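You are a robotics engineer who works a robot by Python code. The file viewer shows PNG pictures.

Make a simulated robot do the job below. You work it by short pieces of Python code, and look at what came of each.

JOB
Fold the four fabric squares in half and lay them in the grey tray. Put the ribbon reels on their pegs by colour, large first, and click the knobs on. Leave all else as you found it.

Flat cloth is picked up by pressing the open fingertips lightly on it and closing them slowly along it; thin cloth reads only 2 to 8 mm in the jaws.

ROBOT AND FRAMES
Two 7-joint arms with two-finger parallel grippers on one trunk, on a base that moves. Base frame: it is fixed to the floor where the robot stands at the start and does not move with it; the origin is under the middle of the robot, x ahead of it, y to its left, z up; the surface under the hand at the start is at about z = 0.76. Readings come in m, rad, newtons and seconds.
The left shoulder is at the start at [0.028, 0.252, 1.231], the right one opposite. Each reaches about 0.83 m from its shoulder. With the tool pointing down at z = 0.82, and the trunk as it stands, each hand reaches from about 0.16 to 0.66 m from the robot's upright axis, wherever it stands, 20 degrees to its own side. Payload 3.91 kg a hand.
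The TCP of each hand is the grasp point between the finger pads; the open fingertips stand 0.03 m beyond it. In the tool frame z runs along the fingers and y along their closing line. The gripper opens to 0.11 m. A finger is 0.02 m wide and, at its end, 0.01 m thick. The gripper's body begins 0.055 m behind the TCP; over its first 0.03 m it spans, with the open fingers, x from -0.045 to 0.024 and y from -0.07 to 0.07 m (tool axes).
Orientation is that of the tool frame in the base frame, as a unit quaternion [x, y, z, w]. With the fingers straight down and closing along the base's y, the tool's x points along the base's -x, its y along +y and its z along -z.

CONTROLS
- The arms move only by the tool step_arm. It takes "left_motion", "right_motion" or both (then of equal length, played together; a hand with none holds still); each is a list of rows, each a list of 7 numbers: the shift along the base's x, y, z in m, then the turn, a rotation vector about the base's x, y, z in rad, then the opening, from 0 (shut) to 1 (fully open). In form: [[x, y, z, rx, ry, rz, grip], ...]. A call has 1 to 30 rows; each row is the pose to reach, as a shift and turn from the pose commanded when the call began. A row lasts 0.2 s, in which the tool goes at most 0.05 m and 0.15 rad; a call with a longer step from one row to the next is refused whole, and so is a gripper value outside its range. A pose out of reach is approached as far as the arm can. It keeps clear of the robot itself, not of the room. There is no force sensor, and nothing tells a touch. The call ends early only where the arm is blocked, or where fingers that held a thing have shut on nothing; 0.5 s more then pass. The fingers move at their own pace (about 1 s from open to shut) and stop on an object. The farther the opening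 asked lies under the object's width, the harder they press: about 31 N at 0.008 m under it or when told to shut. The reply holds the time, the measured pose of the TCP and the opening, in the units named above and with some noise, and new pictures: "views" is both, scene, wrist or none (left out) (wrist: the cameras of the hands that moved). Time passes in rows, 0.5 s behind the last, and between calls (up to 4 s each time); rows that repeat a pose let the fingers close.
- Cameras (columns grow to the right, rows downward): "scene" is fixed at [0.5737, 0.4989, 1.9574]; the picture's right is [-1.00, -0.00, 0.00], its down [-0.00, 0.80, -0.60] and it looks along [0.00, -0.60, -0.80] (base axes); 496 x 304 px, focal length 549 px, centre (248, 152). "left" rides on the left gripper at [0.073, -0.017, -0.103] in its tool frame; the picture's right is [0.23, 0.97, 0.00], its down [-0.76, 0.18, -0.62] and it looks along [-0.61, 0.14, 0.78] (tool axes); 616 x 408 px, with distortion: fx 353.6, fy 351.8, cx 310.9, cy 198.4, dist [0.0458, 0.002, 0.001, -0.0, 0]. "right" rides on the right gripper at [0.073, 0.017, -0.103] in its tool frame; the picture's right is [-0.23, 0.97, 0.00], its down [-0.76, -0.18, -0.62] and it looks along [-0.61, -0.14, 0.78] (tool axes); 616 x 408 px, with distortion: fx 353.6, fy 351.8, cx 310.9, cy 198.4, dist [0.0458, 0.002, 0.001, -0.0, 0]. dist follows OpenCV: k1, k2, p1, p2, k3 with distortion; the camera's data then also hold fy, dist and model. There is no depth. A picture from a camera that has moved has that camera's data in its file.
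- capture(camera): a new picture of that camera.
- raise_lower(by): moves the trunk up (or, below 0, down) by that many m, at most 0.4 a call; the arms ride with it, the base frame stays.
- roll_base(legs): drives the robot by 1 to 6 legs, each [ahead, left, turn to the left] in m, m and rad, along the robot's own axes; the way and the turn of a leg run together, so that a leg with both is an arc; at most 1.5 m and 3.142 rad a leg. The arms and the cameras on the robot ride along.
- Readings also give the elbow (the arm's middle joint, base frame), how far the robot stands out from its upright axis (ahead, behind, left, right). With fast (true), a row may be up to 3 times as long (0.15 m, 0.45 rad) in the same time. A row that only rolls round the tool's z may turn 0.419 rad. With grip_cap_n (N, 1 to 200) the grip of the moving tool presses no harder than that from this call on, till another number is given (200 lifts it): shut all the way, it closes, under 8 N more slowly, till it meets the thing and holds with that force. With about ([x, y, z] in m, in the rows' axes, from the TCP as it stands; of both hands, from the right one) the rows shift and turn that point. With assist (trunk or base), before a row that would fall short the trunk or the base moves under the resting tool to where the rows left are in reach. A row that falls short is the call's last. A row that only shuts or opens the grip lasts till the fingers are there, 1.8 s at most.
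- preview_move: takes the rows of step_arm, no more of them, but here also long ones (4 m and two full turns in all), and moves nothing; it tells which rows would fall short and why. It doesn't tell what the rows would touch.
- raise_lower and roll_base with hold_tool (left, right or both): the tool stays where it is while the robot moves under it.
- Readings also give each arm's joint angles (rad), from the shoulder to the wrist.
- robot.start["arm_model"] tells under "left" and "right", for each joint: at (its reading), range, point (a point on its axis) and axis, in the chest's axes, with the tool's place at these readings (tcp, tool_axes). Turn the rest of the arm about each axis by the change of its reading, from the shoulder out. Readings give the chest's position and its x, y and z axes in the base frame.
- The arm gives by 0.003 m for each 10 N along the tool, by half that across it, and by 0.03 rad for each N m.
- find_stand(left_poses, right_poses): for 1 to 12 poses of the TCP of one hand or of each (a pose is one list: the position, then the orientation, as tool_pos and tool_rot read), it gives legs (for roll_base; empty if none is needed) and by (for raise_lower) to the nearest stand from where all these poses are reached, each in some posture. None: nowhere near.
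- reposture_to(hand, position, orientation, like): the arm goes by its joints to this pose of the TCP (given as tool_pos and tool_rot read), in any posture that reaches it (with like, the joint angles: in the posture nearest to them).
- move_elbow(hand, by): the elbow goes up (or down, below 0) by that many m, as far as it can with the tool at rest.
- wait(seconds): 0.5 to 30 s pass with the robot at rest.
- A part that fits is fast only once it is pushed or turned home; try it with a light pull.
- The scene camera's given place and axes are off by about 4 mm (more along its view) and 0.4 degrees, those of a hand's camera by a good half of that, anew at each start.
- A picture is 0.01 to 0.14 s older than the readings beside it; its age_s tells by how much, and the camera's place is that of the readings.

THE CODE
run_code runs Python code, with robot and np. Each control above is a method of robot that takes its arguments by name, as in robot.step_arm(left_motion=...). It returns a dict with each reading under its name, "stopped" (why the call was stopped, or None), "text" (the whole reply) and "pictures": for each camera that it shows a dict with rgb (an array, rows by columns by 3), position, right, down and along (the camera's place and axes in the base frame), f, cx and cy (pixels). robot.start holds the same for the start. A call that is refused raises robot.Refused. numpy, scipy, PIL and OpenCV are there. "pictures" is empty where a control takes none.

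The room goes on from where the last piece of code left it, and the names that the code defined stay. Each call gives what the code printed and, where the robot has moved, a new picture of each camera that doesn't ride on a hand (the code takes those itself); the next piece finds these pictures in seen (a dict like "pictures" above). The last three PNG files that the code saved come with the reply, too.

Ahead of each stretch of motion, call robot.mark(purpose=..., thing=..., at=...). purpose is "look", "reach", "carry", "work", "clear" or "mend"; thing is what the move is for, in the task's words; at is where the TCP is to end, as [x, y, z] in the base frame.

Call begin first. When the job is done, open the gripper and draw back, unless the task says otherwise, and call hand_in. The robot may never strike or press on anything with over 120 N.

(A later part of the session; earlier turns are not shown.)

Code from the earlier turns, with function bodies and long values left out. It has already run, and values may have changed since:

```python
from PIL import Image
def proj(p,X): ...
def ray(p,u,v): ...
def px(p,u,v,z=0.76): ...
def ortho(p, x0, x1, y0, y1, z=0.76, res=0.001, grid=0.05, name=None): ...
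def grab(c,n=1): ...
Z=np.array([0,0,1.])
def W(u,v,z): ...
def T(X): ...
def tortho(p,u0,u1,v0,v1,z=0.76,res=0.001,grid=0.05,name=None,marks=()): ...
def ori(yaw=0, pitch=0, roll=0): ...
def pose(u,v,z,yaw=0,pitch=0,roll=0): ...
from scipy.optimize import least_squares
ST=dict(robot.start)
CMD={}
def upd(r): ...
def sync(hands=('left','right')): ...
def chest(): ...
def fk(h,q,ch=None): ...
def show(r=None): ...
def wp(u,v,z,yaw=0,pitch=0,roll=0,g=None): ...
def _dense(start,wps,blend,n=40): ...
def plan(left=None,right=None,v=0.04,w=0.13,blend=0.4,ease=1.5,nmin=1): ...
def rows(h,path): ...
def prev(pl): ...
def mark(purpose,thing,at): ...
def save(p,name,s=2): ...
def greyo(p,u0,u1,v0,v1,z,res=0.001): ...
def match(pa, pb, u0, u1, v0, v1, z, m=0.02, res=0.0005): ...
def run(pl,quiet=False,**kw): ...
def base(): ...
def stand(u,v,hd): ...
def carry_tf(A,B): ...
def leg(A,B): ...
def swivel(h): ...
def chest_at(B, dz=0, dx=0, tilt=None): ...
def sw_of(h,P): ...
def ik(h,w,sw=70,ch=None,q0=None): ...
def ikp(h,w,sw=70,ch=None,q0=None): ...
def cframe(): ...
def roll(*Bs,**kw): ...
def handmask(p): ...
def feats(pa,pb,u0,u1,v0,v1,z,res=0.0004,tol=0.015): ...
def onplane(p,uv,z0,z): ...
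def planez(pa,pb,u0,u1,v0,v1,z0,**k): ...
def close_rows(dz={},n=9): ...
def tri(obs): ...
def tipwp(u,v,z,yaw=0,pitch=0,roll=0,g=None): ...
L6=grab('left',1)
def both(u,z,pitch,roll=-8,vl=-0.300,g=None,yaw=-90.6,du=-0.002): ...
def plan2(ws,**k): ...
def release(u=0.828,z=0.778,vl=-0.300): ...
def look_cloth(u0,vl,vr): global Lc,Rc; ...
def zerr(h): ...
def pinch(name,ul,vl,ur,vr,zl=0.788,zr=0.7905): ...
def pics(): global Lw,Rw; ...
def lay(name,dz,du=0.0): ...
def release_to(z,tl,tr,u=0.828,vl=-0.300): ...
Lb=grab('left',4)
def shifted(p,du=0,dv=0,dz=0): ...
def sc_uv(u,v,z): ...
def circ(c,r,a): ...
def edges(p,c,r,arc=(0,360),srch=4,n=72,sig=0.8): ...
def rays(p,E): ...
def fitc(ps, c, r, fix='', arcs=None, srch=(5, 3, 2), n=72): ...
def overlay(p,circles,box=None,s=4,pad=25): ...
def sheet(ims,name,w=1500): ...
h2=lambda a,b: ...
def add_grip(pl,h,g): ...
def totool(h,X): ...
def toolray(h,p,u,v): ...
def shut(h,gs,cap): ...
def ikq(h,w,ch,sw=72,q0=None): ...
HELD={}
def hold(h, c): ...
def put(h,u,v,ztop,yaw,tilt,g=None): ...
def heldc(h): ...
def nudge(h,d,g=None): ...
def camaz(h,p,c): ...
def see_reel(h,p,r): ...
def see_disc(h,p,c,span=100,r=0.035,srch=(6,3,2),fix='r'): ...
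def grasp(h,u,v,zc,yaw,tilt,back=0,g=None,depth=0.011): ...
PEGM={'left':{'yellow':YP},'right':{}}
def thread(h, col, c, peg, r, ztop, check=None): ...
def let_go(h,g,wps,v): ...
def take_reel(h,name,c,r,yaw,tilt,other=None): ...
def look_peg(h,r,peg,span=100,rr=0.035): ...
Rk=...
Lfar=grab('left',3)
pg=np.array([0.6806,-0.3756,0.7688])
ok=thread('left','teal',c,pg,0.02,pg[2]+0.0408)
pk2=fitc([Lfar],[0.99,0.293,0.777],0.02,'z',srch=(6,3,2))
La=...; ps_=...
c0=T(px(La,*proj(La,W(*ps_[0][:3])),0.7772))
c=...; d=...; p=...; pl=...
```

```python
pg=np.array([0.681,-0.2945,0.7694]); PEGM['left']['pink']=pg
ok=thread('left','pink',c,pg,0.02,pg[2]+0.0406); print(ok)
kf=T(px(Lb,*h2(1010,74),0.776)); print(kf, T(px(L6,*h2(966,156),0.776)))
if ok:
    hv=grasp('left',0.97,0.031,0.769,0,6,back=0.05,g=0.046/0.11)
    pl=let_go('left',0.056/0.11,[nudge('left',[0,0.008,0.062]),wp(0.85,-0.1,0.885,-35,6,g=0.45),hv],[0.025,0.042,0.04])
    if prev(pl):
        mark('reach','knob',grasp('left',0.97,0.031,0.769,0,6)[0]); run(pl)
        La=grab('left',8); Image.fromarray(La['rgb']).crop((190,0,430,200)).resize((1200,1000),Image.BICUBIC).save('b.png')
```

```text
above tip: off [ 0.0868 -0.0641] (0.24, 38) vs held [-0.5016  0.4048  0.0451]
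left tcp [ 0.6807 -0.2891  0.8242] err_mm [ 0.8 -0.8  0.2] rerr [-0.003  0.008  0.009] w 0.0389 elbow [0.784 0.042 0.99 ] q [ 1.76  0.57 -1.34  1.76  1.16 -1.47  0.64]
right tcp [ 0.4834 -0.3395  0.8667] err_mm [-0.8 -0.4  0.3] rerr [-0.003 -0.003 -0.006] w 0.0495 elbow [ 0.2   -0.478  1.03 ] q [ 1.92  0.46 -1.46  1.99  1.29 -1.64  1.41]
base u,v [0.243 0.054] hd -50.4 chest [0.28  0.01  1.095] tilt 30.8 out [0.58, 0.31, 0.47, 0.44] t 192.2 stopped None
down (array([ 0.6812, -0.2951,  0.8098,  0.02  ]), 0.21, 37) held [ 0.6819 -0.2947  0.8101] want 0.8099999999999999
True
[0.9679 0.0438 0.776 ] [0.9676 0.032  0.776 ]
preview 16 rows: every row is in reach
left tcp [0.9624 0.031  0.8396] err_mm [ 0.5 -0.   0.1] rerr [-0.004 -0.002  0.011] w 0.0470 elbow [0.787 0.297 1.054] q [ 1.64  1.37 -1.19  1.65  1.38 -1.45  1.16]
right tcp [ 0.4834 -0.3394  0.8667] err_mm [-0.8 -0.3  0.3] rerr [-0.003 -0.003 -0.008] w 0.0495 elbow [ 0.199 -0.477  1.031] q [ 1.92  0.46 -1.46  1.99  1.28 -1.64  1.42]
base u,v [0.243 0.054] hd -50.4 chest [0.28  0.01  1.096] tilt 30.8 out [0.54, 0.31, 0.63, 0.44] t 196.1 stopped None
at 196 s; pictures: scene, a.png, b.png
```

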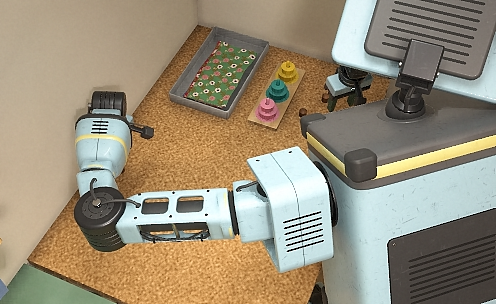

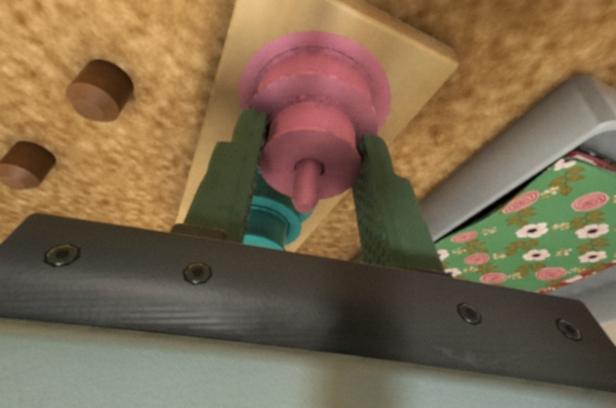

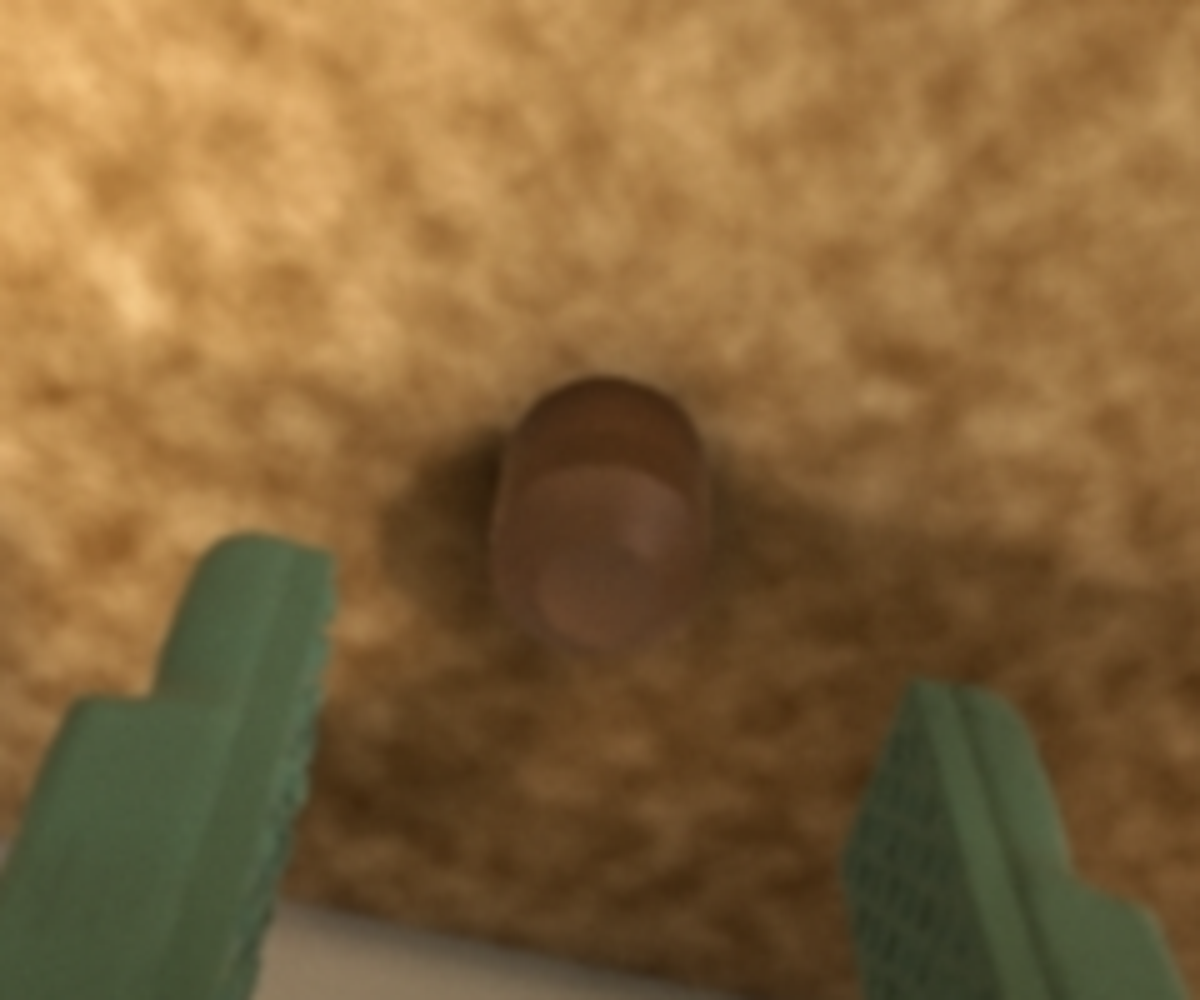

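```python
c0=T(px(La,190+605/5-.4,378/5-.4,0.757)); print(c0)
az=camaz('left',La,c0)
kb=fitc([La],[c0[0]+0.011,c0[1],0.757],0.011,'z',arcs=[[(az-80,az+80)]],srch=(4,2,1.5)); print('base',kb)
ks=fitc([La],[kb[0][0],kb[0][1],0.773],kb[0][3],'uvr',arcs=[[(az-70,az+70)]],srch=(5,2,1.5)); print('shoulder',ks)
t=px(La,190+596/5-.4,594/5-.4,0.78); 
for z in(0.776,0.778,0.78): print(T(px(La,190+596/5-.4,594/5-.4,z)))
kt=fitc([La],[kb[0][0],kb[0][1],0.778],0.006,'uv',srch=(3,2,1.5)); print('top',kt)
sheet([overlay(La,[kb[0],ks[0],kt[0]],s=10,pad=10)],'a.png',800)
```

```text
[0.961  0.0287 0.757 ]
base (array([0.9713, 0.0312, 0.757 , 0.0108]), 0.1, 31)
shoulder (array([0.9713, 0.0312, 0.7757, 0.0108]), 0.11, 22)
[0.9746 0.0316 0.776 ]
[0.9734 0.0313 0.778 ]
[0.9722 0.0311 0.78  ]
top (array([0.9713, 0.0312, 0.7814, 0.0059]), 0.11, 32)
at 196 s; pictures: a.png
```

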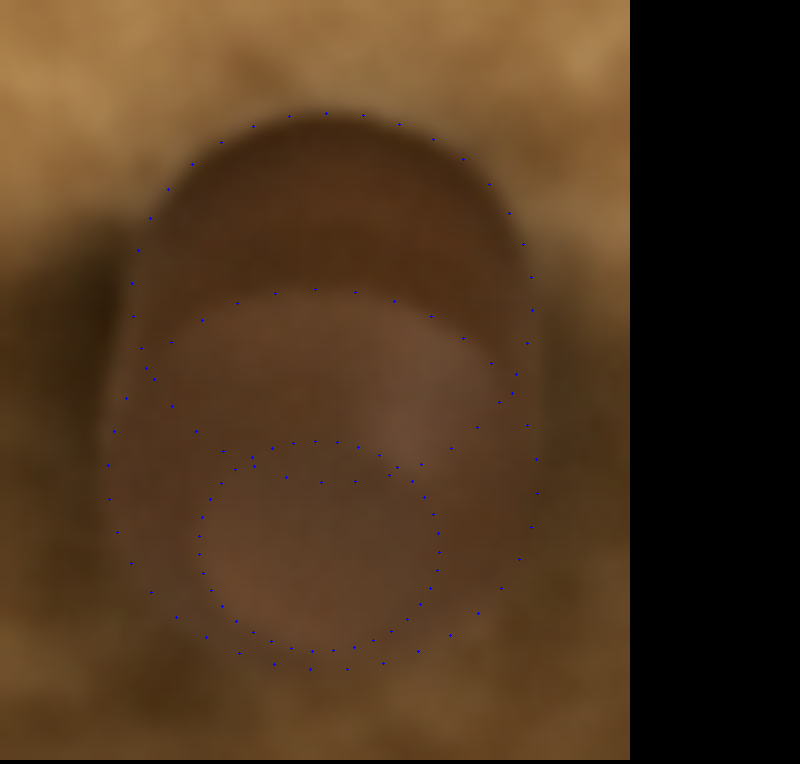

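```python
KR,KS,KT=0.011,0.019,0.024
def fit_knob(p,c,fixz=True,srch=(4,2,1.5),span=65):
    # c: base centre; model: base arc, shoulder arc, top flat; upright
    x=np.array(c[:3],float); free=[0,1] if fixz else [0,1,2]
    for sr in srch:
        az=camaz('',p,x); parts=[(0,KR,(az-span,az+span),24),(KS,KR,(az-span,az+span),24),(KT,0.006,(0,360),30)]
        Ds=[rays(p,edges(p,x+[0,0,dz],r,arc,sr,n)) for dz,r,arc,n in parts]
        def f(y):
            z=x.copy(); z[free]=y; o=[]; C=T(p['position'])
            for (dz,r,arc,n),D in zip(parts,Ds):
                t=(z[2]+dz-C[2])/D[:,2]; X=C[:2]+t[:,None]*D[:,:2]; o.append((np.linalg.norm(X-z[:2],axis=1)-r)/t*p['f'])
            return np.concatenate(o)
        s=least_squares(f,x[free],loss='cauchy',f_scale=0.3,x_scale=0.001); x[free]=s.x
    return x,round(float(np.median(np.abs(s.fun))),2),len(s.fun)
def kcirc(x): return [[*x,KR],[x[0],x[1],x[2]+KS,KR],[x[0],x[1],x[2]+KT,0.006]]
k=fit_knob(La,[0.9713,0.0312,0.757]); print(k,fit_knob(La,k[0],False))
def take_knob(h,k,yaw,tilt):
    gp=grasp(h,k[0],k[1],k[2]+0.011,yaw,tilt,depth=0.0075)
    mark('reach','knob',gp[0]); run(plan(**{h:[gp]},v=0.018),quiet=True)
    shut(h,[0.031/0.11,0.0],7)
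    p=grab(h,8); a=fit_knob(p,k,srch=(6,3,1.5)); print(a,fit_knob(p,a[0],False),totool(h,W(*a[0])))
    sheet([overlay(p,kcirc(a[0]),s=8,pad=20)],'b.png',900)
    hold(h,a[0]); return abs(ST[h+'_gripper_width']-2*KR)<0.003
print(take_knob('left',k[0],0,6))
```

```text
(array([0.9714, 0.0312, 0.757 ]), 0.19, 57) (array([0.9718, 0.0313, 0.7562]), 0.18, 56)
left tcp [0.9689 0.0309 0.7923] err_mm [ 0.7 -0.3  0. ] rerr [-0.004 -0.002  0.011] w 0.0212 elbow [0.789 0.29  1.04 ] q [ 1.56  1.34 -1.22  1.59  1.35 -1.34  1.14]
right tcp [ 0.4834 -0.3392  0.8667] err_mm [-0.8 -0.1  0.3] rerr [-0.003 -0.003 -0.006] w 0.0495 elbow [ 0.199 -0.477  1.031] q [ 1.92  0.46 -1.46  1.99  1.28 -1.64  1.42]
base u,v [0.243 0.054] hd -50.4 chest [0.28  0.011 1.096] tilt 30.8 out [0.54, 0.31, 0.63, 0.44] t 199.5 stopped None
(array([0.9718, 0.0314, 0.757 ]), 0.23, 70) (array([0.9721, 0.0315, 0.7566]), 0.21, 70) [0.0008 0.0007 0.0354]
True
at 200 s; pictures: scene, b.png
```

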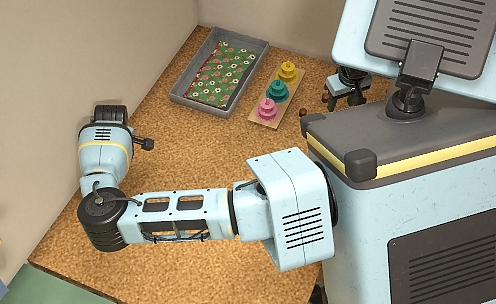

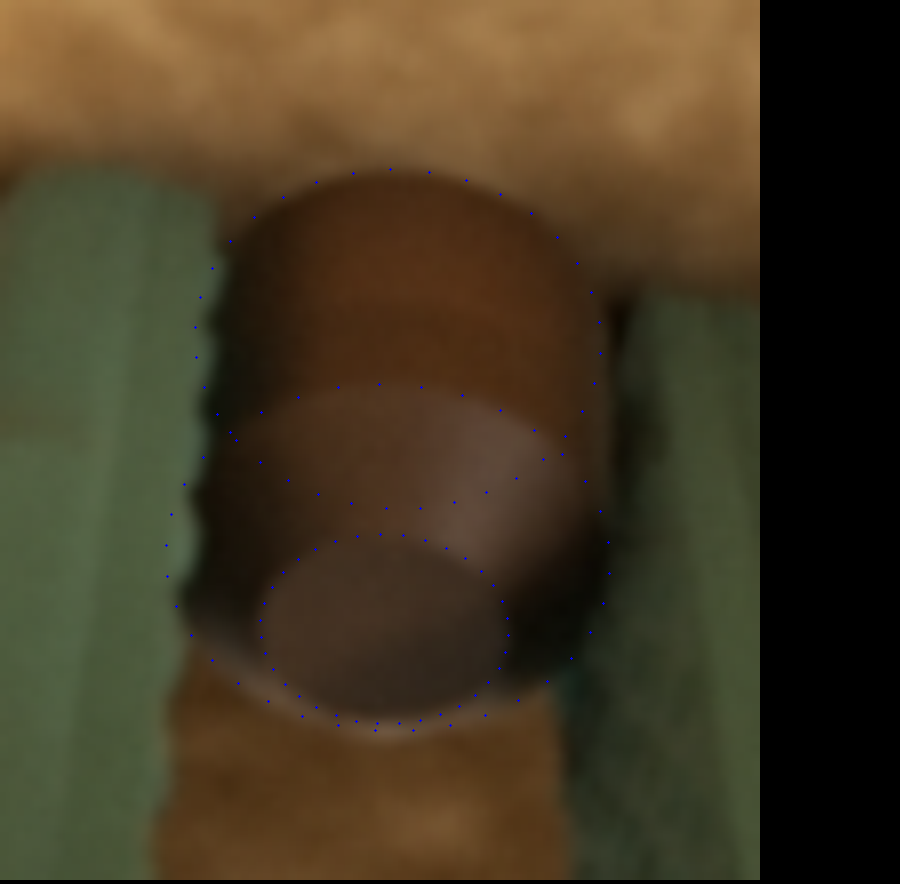

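```python
def look_knob(h,pg):
    p=grab(h,8); k=fit_knob(p,heldc(h)); top=see_disc(h,p,[pg[0],pg[1],pg[2]+0.0403],span=120,r=0.02,srch=(8,4,2))
    print('knob',k,'vs held',(k[0]-heldc(h))*1000,'small reel',top)
    tip=fitc([p],[pg[0],pg[1],pg[2]+0.060],0.0033,'z',srch=(3,2,1.5)); print('tip',tip)
    sheet([overlay(p,kcirc(k[0])+[top[0],tip[0],[pg[0],pg[1],pg[2]+0.0403,0.005]],s=6,pad=8)],'c.png',900); return k[0],top[0],tip[0],p
pg=PEGM['left']['pink']
tg=put('left',pg[0],pg[1],0.86,-80,6)
pl=plan(left=[nudge('left',[-0.015,-0.01,0.075]),put('left',0.70,-0.26,0.872,-75,6),tg],v=[0.03,0.04,0.02],blend=[0.4,0.4,0],ease=2)
if prev(pl):
    mark('carry','knob',put('left',pg[0],pg[1],0.815,-80,6)[0]); run(pl)
    k,top,tip,p=look_knob('left',pg)
```

```text
preview 18 rows: every row is in reach
left tcp [ 0.6805 -0.2918  0.8953] err_mm [ 0.6 -0.  -0. ] rerr [-0.003 -0.003  0.011] w 0.0212 elbow [0.781 0.013 1.033] q [ 1.91  0.5  -1.31  1.68  1.35 -1.67  0.62]
right tcp [ 0.4835 -0.3391  0.8668] err_mm [-0.6  0.1  0.4] rerr [-0.003 -0.003 -0.006] w 0.0495 elbow [ 0.2   -0.477  1.031] q [ 1.92  0.46 -1.46  1.99  1.28 -1.64  1.42]
base u,v [0.243 0.054] hd -50.4 chest [0.28  0.011 1.096] tilt 30.8 out [0.59, 0.31, 0.46, 0.44] t 203.6 stopped None
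knob (array([ 0.6808, -0.2948,  0.86  ]), 0.33, 65) vs held [-0.9887 -0.1767  0.    ] small reel (array([ 0.682 , -0.2935,  0.8099,  0.02  ]), 0.09, 48)
tip (array([ 0.6815, -0.2949,  0.8294,  0.0029]), 0.2, 59)
at 204 s; pictures: scene, c.png
```

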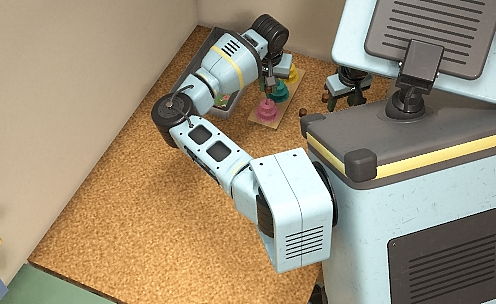

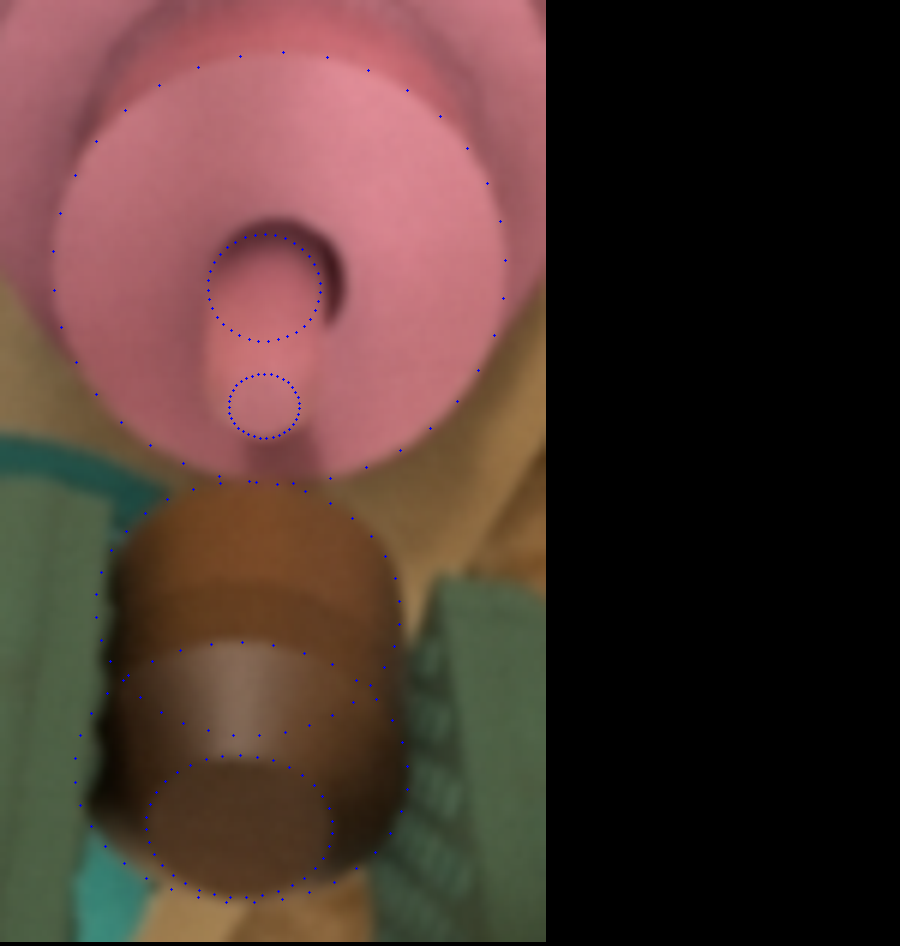

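```python
def seat1(h,peg,ztip,depth=0.012):
    c=heldc(h); dd=np.array(peg[:2])-c[:2]
    run(plan(**{h:[nudge(h,[dd[0],dd[1],ztip+0.003-c[2]])]},v=0.01),quiet=True)
    c=heldc(h); dd=np.array(peg[:2])-c[:2]; print('above tip: off',dd*1000,'z',(c[2]-ztip)*1000)
    if np.linalg.norm(dd)<0.0004: dd*=0
    run(plan(**{h:[nudge(h,[dd[0]*0.7,dd[1]*0.7,-0.002]),nudge(h,[dd[0]*0.7,dd[1]*0.7,ztip-depth-c[2]])]},v=0.004))
    return report(h,ztip)
def report(h,ztip,name='a.png'):
    p=grab(h,6); k=fit_knob(p,heldc(h),False,srch=(8,4,2)); print('knob base under tip, mm: by arm %.1f, by picture %.1f'%((ztip-heldc(h)[2])*1000,(ztip-k[0][2])*1000),k,'zerr %.1f'%zerr(h))
    sheet([overlay(p,kcirc(heldc(h)),s=6,pad=45)],name,900); return p
HELD['left']['p'][1]=0.0001
ZT=0.8294
p=seat1('left',(0.6813,-0.2947),ZT)
```

```text
above tip: off [0.7873 0.7331] z 4.005942162555232
left tcp [ 0.6806 -0.2919  0.854 ] err_mm [ 0.1 -0.6  2.3] rerr [-0.004 -0.002  0.011] w 0.0212 elbow [0.779 0.018 1.011] q [ 1.84  0.5  -1.34  1.68  1.28 -1.61  0.61]
right tcp [ 0.4832 -0.3391  0.8668] err_mm [-0.9  0.1  0.4] rerr [-0.003 -0.003 -0.006] w 0.0495 elbow [ 0.199 -0.477  1.031] q [ 1.92  0.46 -1.46  1.99  1.28 -1.64  1.42]
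base u,v [0.243 0.054] hd -50.4 chest [0.28  0.011 1.096] tilt 30.8 out [0.59, 0.31, 0.46, 0.44] t 206.4 stopped None
knob base under tip, mm: by arm 10.7, by picture 10.0 (array([ 0.6808, -0.2939,  0.8194]), 0.38, 65) zerr 2.3
at 206 s; pictures: scene, a.png
```

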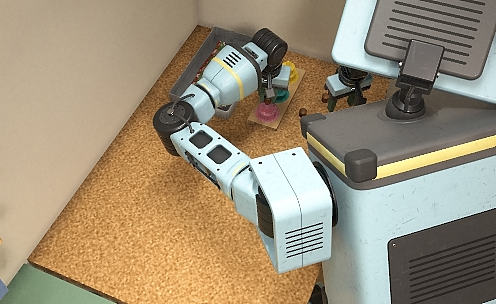

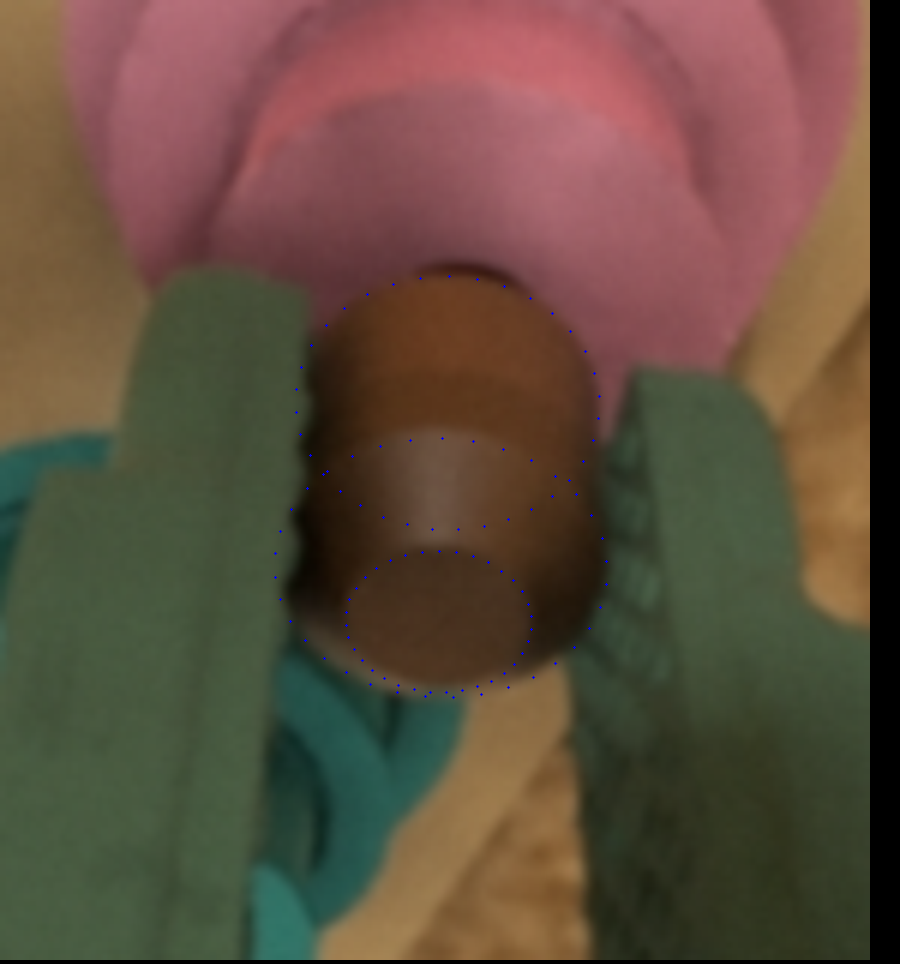

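```python
def press(h,d,cap=22):
    p0,R,g=CMD[h]; n=max(2,int(np.ceil(abs(d)/0.002)))
    run({h:[[p0,R,0.0]]+[[p0-Z*d*(i+1)/n,R,0.0] for i in range(n)]},grip_cap_n=cap)
mark('work','knob',CMD['left'][0]-0.006*Z)
press('left',0.006); p=report('left',ZT)
```

```text
left tcp [ 0.6806 -0.2917  0.8534] err_mm [ 0.1 -0.4  7.7] rerr [-0.007 -0.003  0.009] w 0.0209 elbow [0.779 0.018 1.011] q [ 1.84  0.51 -1.34  1.68  1.28 -1.6   0.61]
right tcp [ 0.4831 -0.3387  0.8669] err_mm [-1.1  0.4  0.5] rerr [-0.003 -0.003 -0.006] w 0.0495 elbow [ 0.2   -0.477  1.031] q [ 1.92  0.46 -1.46  1.99  1.28 -1.64  1.42]
base u,v [0.243 0.054] hd -50.4 chest [0.28  0.011 1.096] tilt 30.7 out [0.59, 0.31, 0.46, 0.44] t 207.3 stopped None
knob base under tip, mm: by arm 11.3, by picture 9.3 (array([ 0.6804, -0.2932,  0.8201]), 0.43, 67) zerr 7.7
at 207 s; pictures: scene, a.png
```

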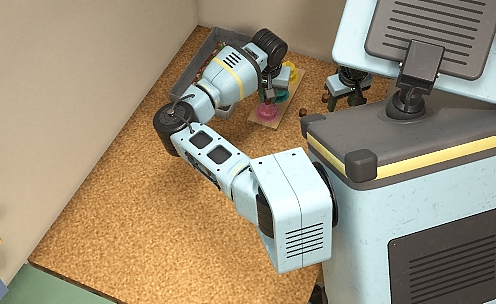

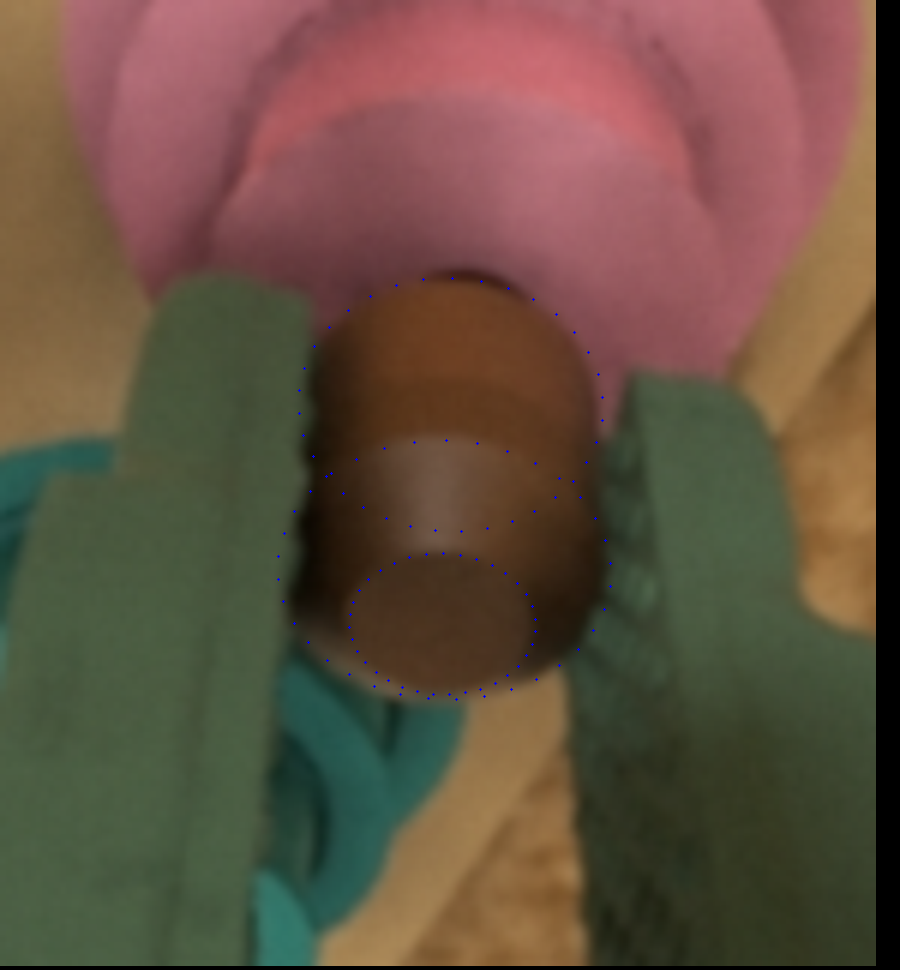

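```python
def tug(h,ztip,lift=0.005,cap=2):
    e=zerr(h)/1000; p0,R,g=CMD[h]
    run({h:[[p0+Z*e*0.5,R,0.0],[p0+Z*(e-0.0003),R,0.0]]},quiet=True)
    pa=grab(h,6); ka=heldc(h); print('unloaded zerr %.1f'%zerr(h))
    p0,R,g=CMD[h]
    run({h:[[p0,R,0.0]]+[[p0+Z*lift*(i+1)/3,R,0.0] for i in range(3)]},grip_cap_n=cap)
    pb=grab(h,6); print('hand rose mm',(heldc(h)-ka)[2]*1000,'zerr %.1f'%zerr(h))
    k0=fit_knob(pa,ka,False,srch=(5,3,2))
    sheet([overlay(pa,kcirc(k0[0]),s=5,pad=45),overlay(pb,kcirc(k0[0]),s=5,pad=45)],'a.png',1500)
    x=k0[0]; 
    t0=fitc([pa],[x[0],x[1],x[2]+KT],0.006,'uvr',srch=(3,2)); t1=fitc([pb],[x[0],x[1],x[2]+KT],0.006,'uvr',srch=(8,3,2)); print('knob top z before/after',t0,t1)
    return pa,pb
pa,pb=tug('left',ZT)
```

```text
unloaded zerr 0.8
left tcp [ 0.6804 -0.2919  0.859 ] err_mm [-0.1 -0.6  0.9] rerr [-0.005 -0.004  0.01 ] w 0.0214 elbow [0.779 0.018 1.013] q [ 1.84  0.5  -1.33  1.68  1.29 -1.62  0.62]
right tcp [ 0.4833 -0.3394  0.8669] err_mm [-0.8 -0.2  0.5] rerr [-0.003 -0.003 -0.006] w 0.0495 elbow [ 0.199 -0.477  1.031] q [ 1.92  0.46 -1.46  1.99  1.28 -1.64  1.42]
base u,v [0.243 0.054] hd -50.4 chest [0.28  0.011 1.096] tilt 30.8 out [0.59, 0.31, 0.46, 0.44] t 209.2 stopped None
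hand rose mm 5.099999999999993 zerr 0.9
knob top z before/after (array([ 0.6805, -0.2938,  0.8441,  0.006 ]), 0.14, 55) (array([ 0.6805, -0.2938,  0.8487,  0.006 ]), 0.44, 54)
at 209 s; pictures: scene, a.png
```

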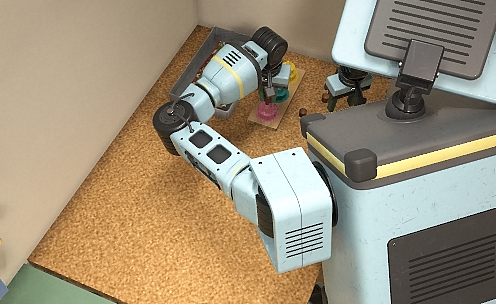

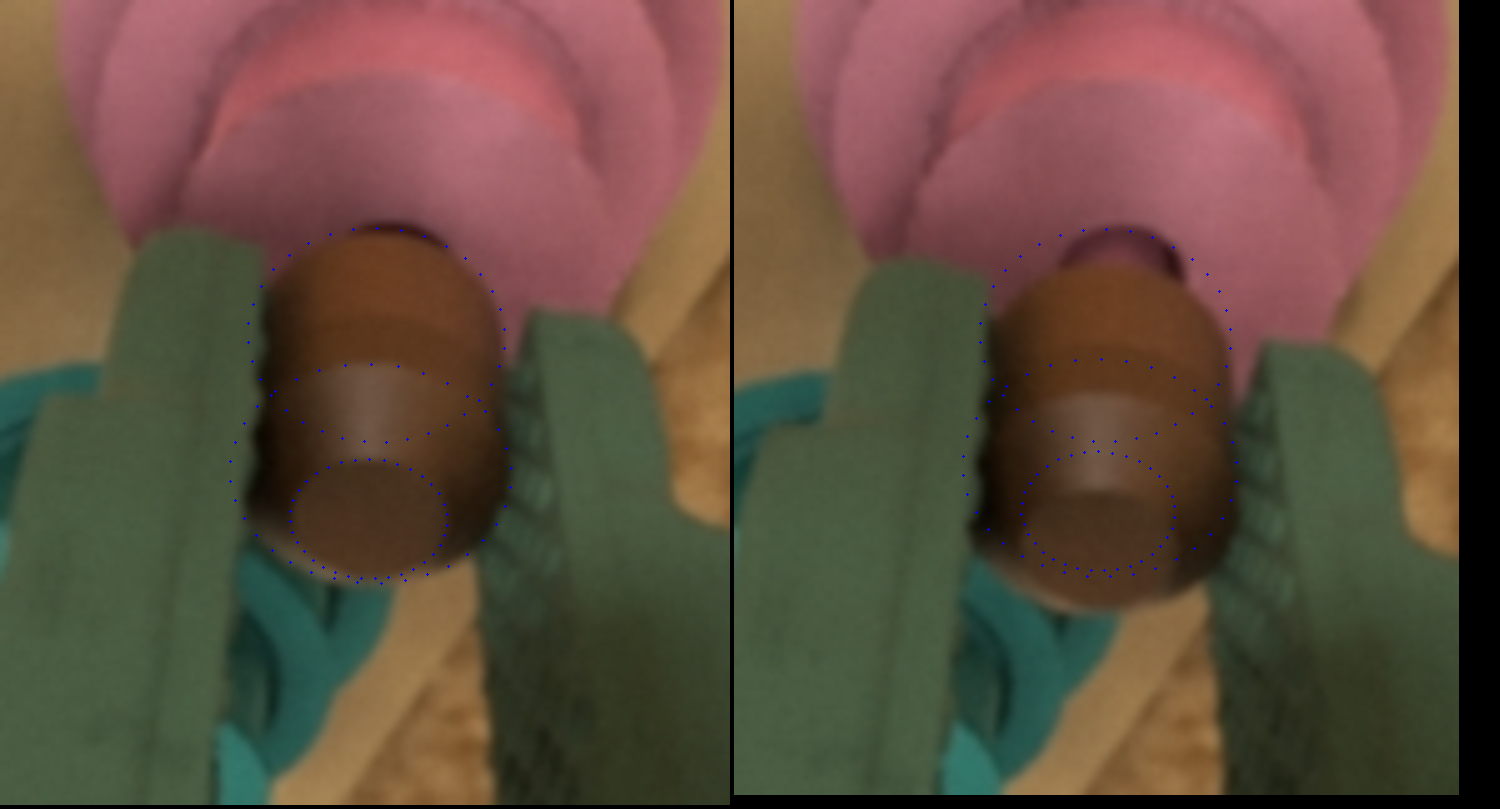

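```python
c=heldc('left')
p0,R,g=CMD['left']; up=ZT+0.004-c[2]
mark('work','knob',p0+Z*up)
run({'left':[[p0+Z*up*x,R,0.0] for x in(0.15,0.6,1.0)]},grip_cap_n=8)
pc=grab('left',10)
def knob_parts(p,x):
    az=camaz('',p,x)
    b=fitc([p],x,KR,'zr',arcs=[[(az-70,az+70)]],srch=(4,2,1.5)); s=fitc([p],x+[0,0,KS],KR,'zr',arcs=[[(az-60,az+60)]],srch=(4,2,1.5)); t=fitc([p],x+[0,0,KT],0.006,'z',srch=(4,2,1.5))
    for n,a in(('base',b),('shoulder',s),('top',t)): print(n,((a[0][:2]-x[:2])*1000).round(2),'r %.4f'%a[0][3],a[1:])
    return b,s,t
x=heldc('left'); print(x,fit_knob(pc,x,False)); knob_parts(pc,x)
az=camaz('',pc,x); print('seam',fitc([pc],x+[0,0,0.012],KR,'uvr',arcs=[[(az-50,az+50)]],srch=(3,2))[0][2]-x[2])
sheet([overlay(pc,kcirc(x)+[[0.6813,-0.2947,0.8099,0.005],[0.6813,-0.2947,0.8244,0.005]],s=8,pad=25)],'a.png',900)
```

```text
left tcp [ 0.6808 -0.2919  0.8681] err_mm [ 0.3 -0.7  0.3] rerr [-0.005 -0.004  0.01 ] w 0.0212 elbow [0.779 0.017 1.017] q [ 1.86  0.5  -1.32  1.68  1.3  -1.63  0.62]
right tcp [ 0.4833 -0.3393  0.8668] err_mm [-0.9 -0.1  0.4] rerr [-0.003 -0.003 -0.006] w 0.0495 elbow [ 0.199 -0.477  1.031] q [ 1.92  0.46 -1.46  1.99  1.28 -1.64  1.42]
base u,v [0.243 0.054] hd -50.4 chest [0.28  0.011 1.096] tilt 30.8 out [0.59, 0.31, 0.46, 0.44] t 210.1 stopped None
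[ 0.6816 -0.2949  0.8328] (array([ 0.6817, -0.2958,  0.8312]), 0.31, 67)
base [-0.16 -0.04] r 0.0110 (0.1, 28)
shoulder [-0.48  0.47] r 0.0110 (0.15, 19)
top [-0.33  0.19] r 0.0061 (0.2, 56)
seam 0.011444392224007283
at 210 s; pictures: scene, a.png
```

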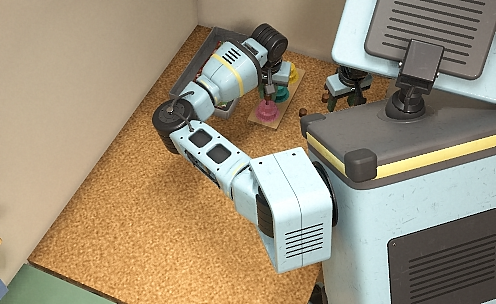

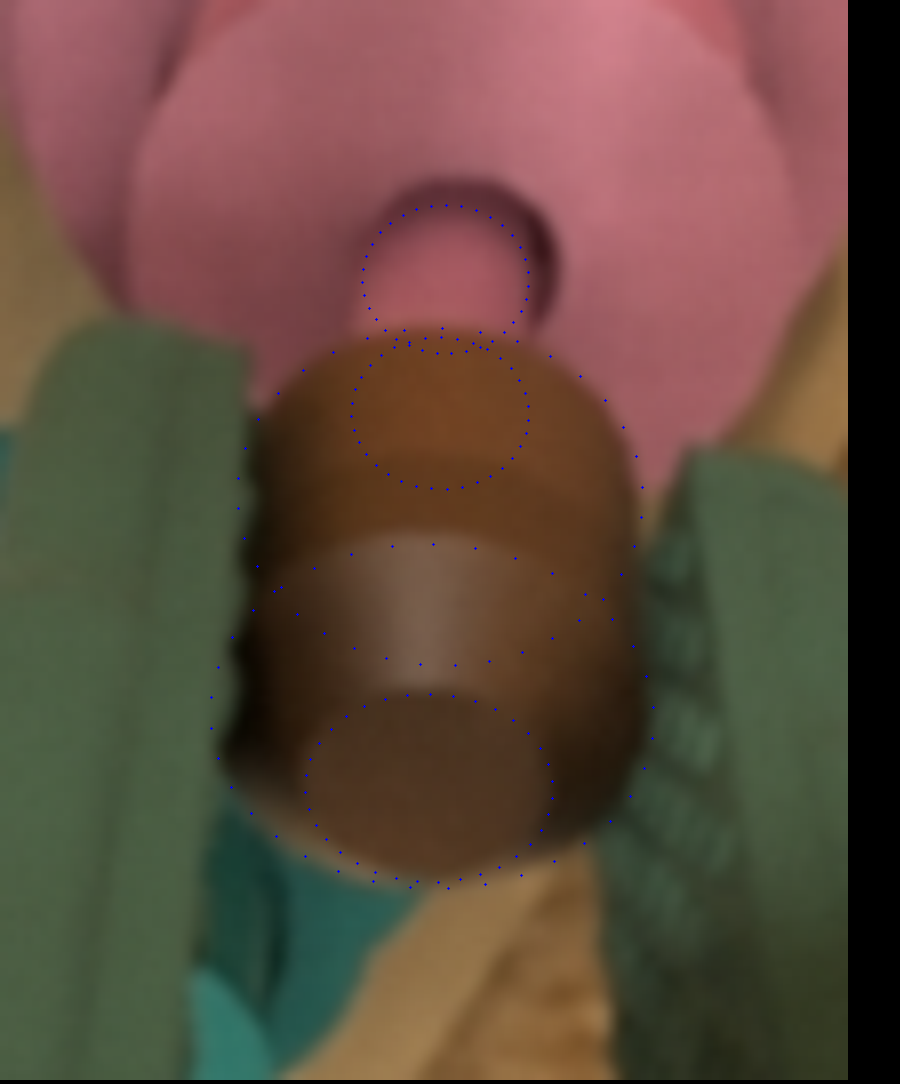

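```python
c=heldc('left'); p0,R,g=CMD['left']; dn=c[2]-(ZT-0.0115)
mark('work','knob',p0-Z*dn)
run({'left':[[p0-Z*dn*x,R,0.0] for x in(0.2,0.5,0.8,1.0)]},grip_cap_n=30,quiet=True)
def st(h,zt): print('depth %.1f zerr %.1f w %.4f xy'%((zt-heldc(h)[2])*1000,zerr(h),ST[h+'_gripper_width']),heldc(h)[:2])
st('left',ZT)
for i in range(4):
    p0,R,g=CMD['left']; run({'left':[[p0-Z*0.0033,R,0.0]]},quiet=True); st('left',ZT)
p=report('left',ZT)
```

```text
depth 10.8 zerr 1.0 w 0.0205 xy [ 0.6811 -0.295 ]
depth 11.1 zerr 4.0 w 0.0205 xy [ 0.681  -0.2951]
depth 11.3 zerr 7.1 w 0.0205 xy [ 0.6809 -0.2951]
depth 12.3 zerr 9.4 w 0.0205 xy [ 0.6813 -0.2952]
depth 12.5 zerr 12.5 w 0.0207 xy [ 0.6815 -0.2956]
knob base under tip, mm: by arm 12.5, by picture 10.6 (array([ 0.6808, -0.2945,  0.8188]), 0.26, 65) zerr 12.5
at 213 s; pictures: scene, a.png
```

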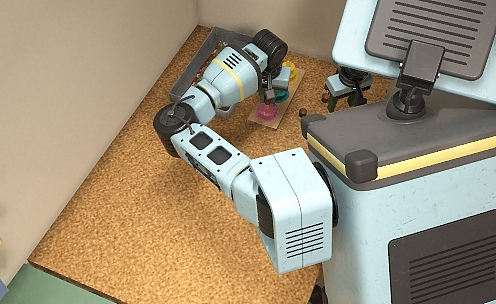

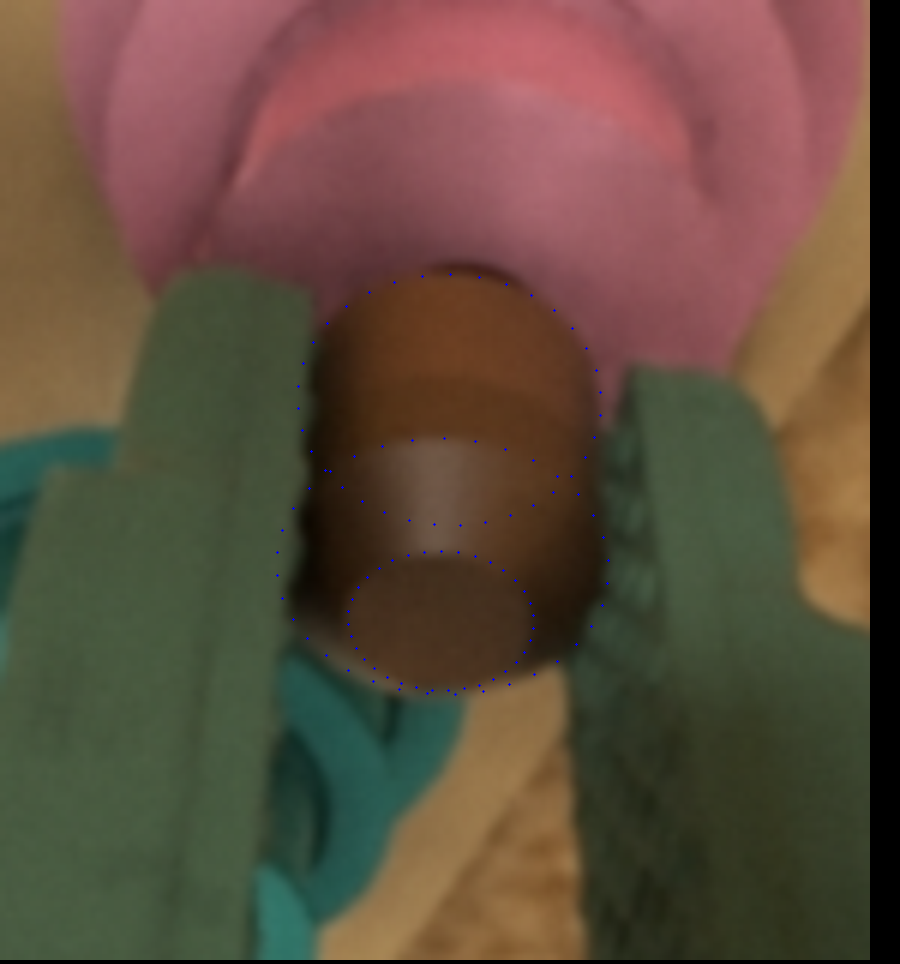

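```python
p_press=p
p0,R,g=CMD['left']; up=(zerr('left')+0.5+1.2)/1000
run({'left':[[p0+Z*up*x,R,0.0] for x in(0.4,0.75,0.92,1.0)]},quiet=True); st('left',ZT)
pd=grab('left',8); x=heldc('left')
for q in(pa,p_press,pd):
    az=camaz('',q,x); top=see_disc('left',q,[0.682,-0.2935,0.8099],span=60,r=0.02,fix='zr',srch=(4,2))
    b=fitc([q],[0.6812,-0.2948,0.818],KR,'uvr',arcs=[[(az-60,az+60)]],srch=(4,2,1.5)); t=fitc([q],[0.6812,-0.2948,0.842],0.006,'uvr',srch=(4,2,1.5))
    print('reel',top[0][:2],'knob base z %.4f top z %.4f'%(b[0][2],t[0][2]))
sheet([overlay(q,kcirc([0.6812,-0.2948,0.8184]),s=5,pad=30) for q in(pa,p_press,pd)],'a.png',1800)
```

```text
depth 12.5 zerr -1.7 w 0.0205 xy [ 0.6814 -0.2956]
reel [ 0.682  -0.2937] knob base z 0.8190 top z 0.8426
reel [ 0.6818 -0.2938] knob base z 0.8180 top z 0.8423
reel [ 0.6817 -0.2938] knob base z 0.8178 top z 0.8423
at 214 s; pictures: scene, a.png
```

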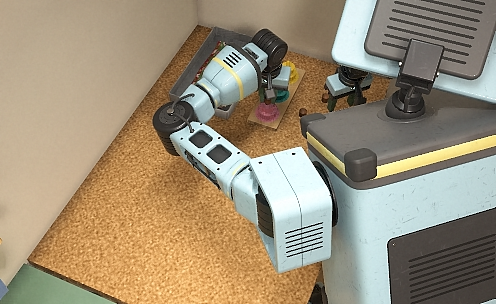

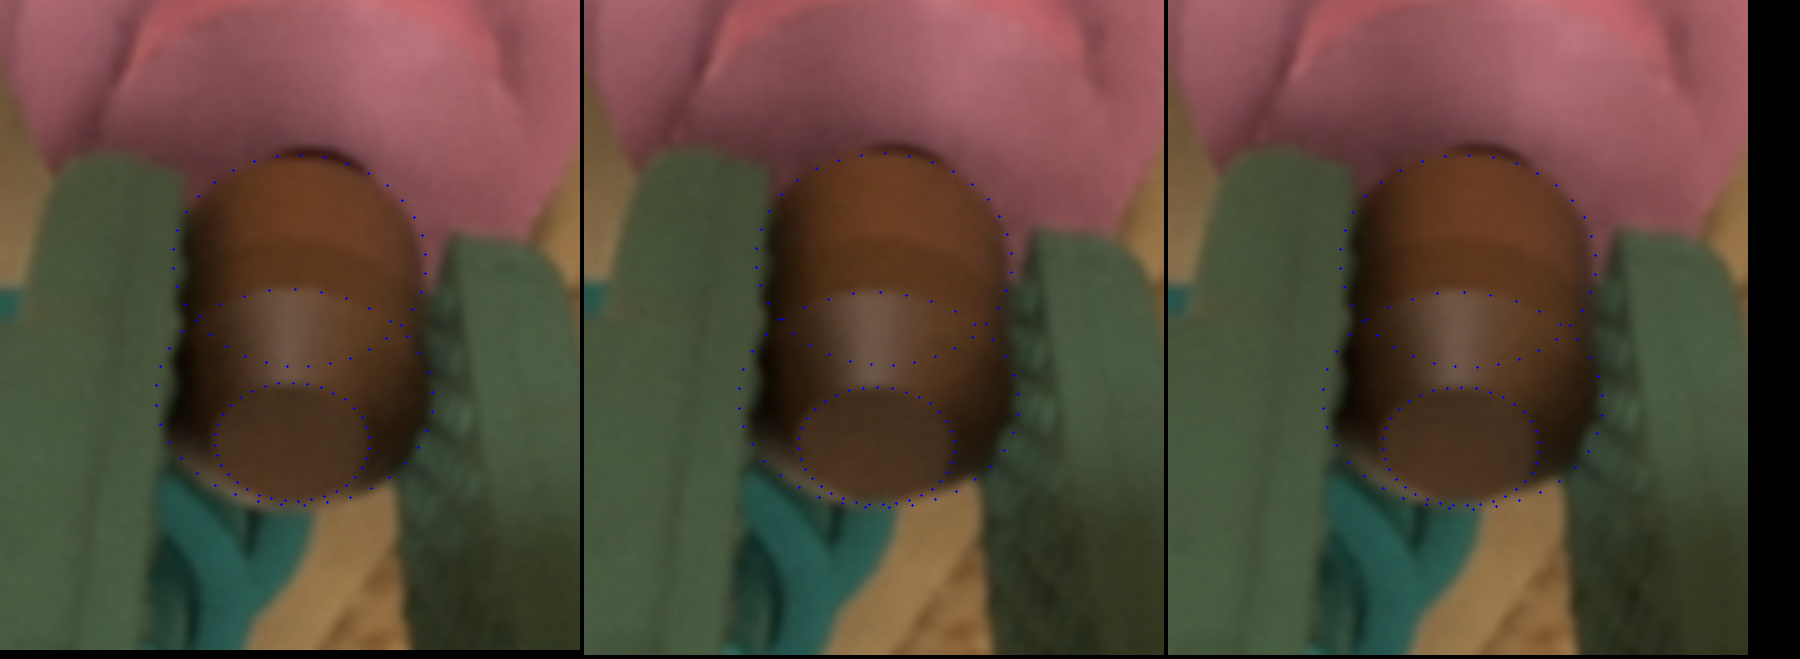

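```python
k1=T(px(Rk,*h2(634,333),0.763))+np.array([0.0078,-0.0078,0]); k1=fit_knob(Rk,k1,srch=(6,3,2)); print(k1)
k2=T(px(Rk,*h2(875,221),0.763))+np.array([0.010,-0.004,0]); k2=fit_knob(Rk,k2,srch=(6,3,2)); print(k2)
pl=let_go('left',0.04/0.11,[nudge('left',[0,0.006,0.05]),wp(0.80,0.02,0.93,-45,5,g=0.6)],[0.022,0.04])
N=len(pl['left'])
hv=grasp('right',k1[0][0],k1[0][1],0.774,-45,12,back=0.05,g=0.046/0.11)
pr=plan(right=[hv],v=0.02)['right']
pl['right']=[list(CMD['right'])]*(N-len(pr))+pr
print(min(T(ik('right',w,82)[2][3])[1] for w in pr))
if prev(pl):
    mark('clear','knob',pl['left'][-1][0]); run(pl)
    Ra=grab('right',8); k=fit_knob(Ra,k1[0],srch=(6,3,2)); print(k,fit_knob(Ra,k[0],False))
    sheet([overlay(Ra,kcirc(k[0]),s=8,pad=20)],'b.png',800)
```

```text
(array([ 0.5389, -0.4157,  0.763 ]), 0.19, 71)
(array([ 0.5821, -0.3361,  0.763 ]), 0.16, 65)
-0.47778966540345164
preview 14 rows: every row is in reach
left tcp [0.8    0.0193 0.9302] err_mm [ 0.  -0.7  0.2] rerr [-0.008  0.001  0.01 ] w 0.0655 elbow [0.774 0.327 1.08 ] q [ 1.77  1.48 -1.1   2.25  1.55 -1.69  0.85]
right tcp [ 0.5322 -0.4093  0.8394] err_mm [-0.1 -0.3  0.2] rerr [ 0.001 -0.    -0.   ] w 0.0464 elbow [ 0.209 -0.473  1.025] q [ 1.91  0.43 -1.49  1.71  1.2  -1.51  1.18]
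base u,v [0.243 0.054] hd -50.4 chest [0.28  0.011 1.095] tilt 30.8 out [0.57, 0.31, 0.65, 0.43] t 217.5 stopped None
(array([ 0.54  , -0.4151,  0.763 ]), 0.22, 36) (array([ 0.5395, -0.4144,  0.7645]), 0.2, 38)
at 218 s; pictures: scene, b.png
```

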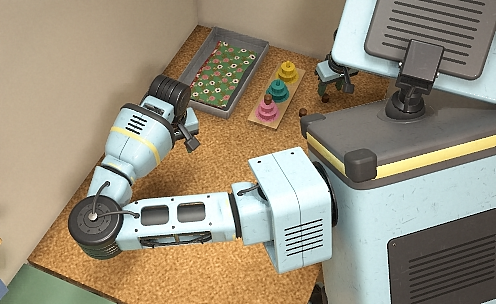

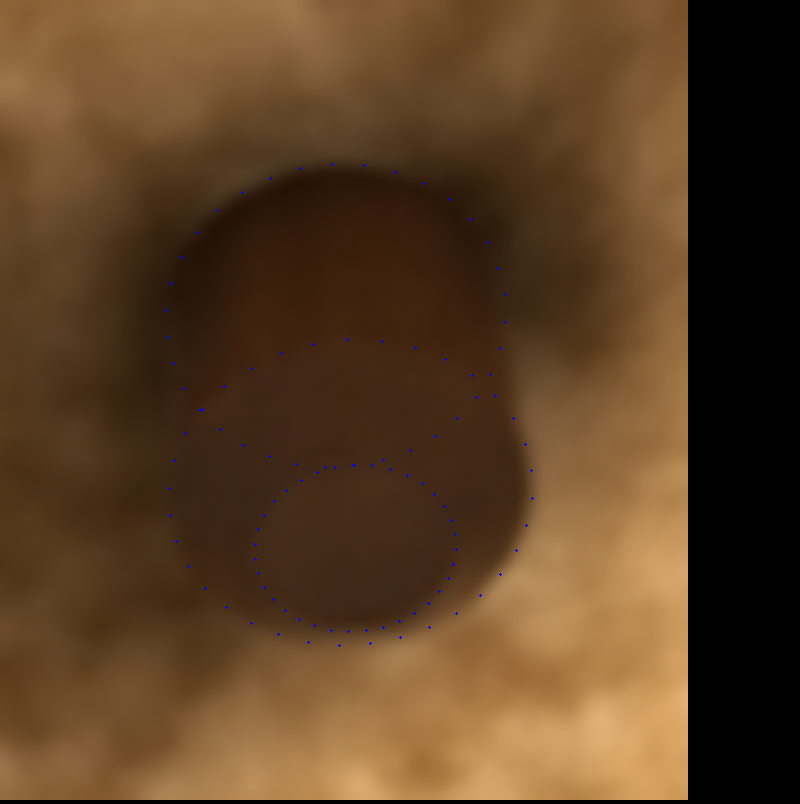

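```python
if take_knob('right',[0.5398,-0.4149,0.7633],-45,10):
    pg=PEGM['right']['yellow']
    tg=put('right',pg[0],pg[1],pg[2]+0.092,-45,10)
    pl=plan(right=[nudge('right',[0.01,-0.003,0.075]),put('right',0.66,-0.448,0.878,-45,10),tg],v=[0.03,0.035,0.02],blend=[0.4,0.4,0],ease=2)
    if prev(pl):
        mark('carry','knob',put('right',pg[0],pg[1],pg[2]+0.048,-45,10)[0]); run(pl)
        k,top,tip,p=look_knob('right',pg)
```

```text
left tcp [0.8003 0.0197 0.9304] err_mm [ 0.3 -0.3  0.4] rerr [-0.008  0.001  0.01 ] w 0.0655 elbow [0.774 0.327 1.08 ] q [ 1.77  1.49 -1.1   2.25  1.55 -1.7   0.85]
right tcp [ 0.5396 -0.416   0.7946] err_mm [-0.9 -0.4  0.6] rerr [ 0.004 -0.004 -0.001] w 0.0214 elbow [ 0.216 -0.465  1.002] q [ 1.84  0.4  -1.52  1.61  1.16 -1.45  1.13]
base u,v [0.243 0.054] hd -50.4 chest [0.28  0.011 1.095] tilt 30.8 out [0.59, 0.31, 0.65, 0.42] t 221.0 stopped None
(array([ 0.54  , -0.4163,  0.7633]), 0.34, 43) (array([ 0.5393, -0.4152,  0.7647]), 0.28, 47) [ 0.005  -0.0001  0.0309]
preview 9 rows: every row is in reach
left tcp [0.8003 0.0196 0.9304] err_mm [ 0.3 -0.4  0.4] rerr [-0.006  0.001  0.01 ] w 0.0655 elbow [0.774 0.327 1.08 ] q [ 1.77  1.48 -1.1   2.25  1.55 -1.7   0.85]
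right tcp [ 0.6733 -0.4525  0.9016] err_mm [-0.6  0.2  0.5] rerr [ 0.002 -0.003 -0.005] w 0.0214 elbow [ 0.344 -0.389  1.07 ] q [ 2.05 -0.04 -1.41  0.81  1.3  -1.52  0.75]
base u,v [0.243 0.054] hd -50.4 chest [0.281 0.011 1.095] tilt 30.8 out [0.7, 0.31, 0.65, 0.31] t 223.1 stopped None
knob (array([ 0.6738, -0.4528,  0.8703]), 0.33, 61) vs held [0.1165 0.067  0.    ] small reel (array([ 0.6733, -0.4524,  0.8191,  0.02  ]), 0.07, 48)
tip (array([ 0.6745, -0.4538,  0.8378,  0.0029]), 0.1, 66)
at 223 s; pictures: scene, b.png, c.png
```

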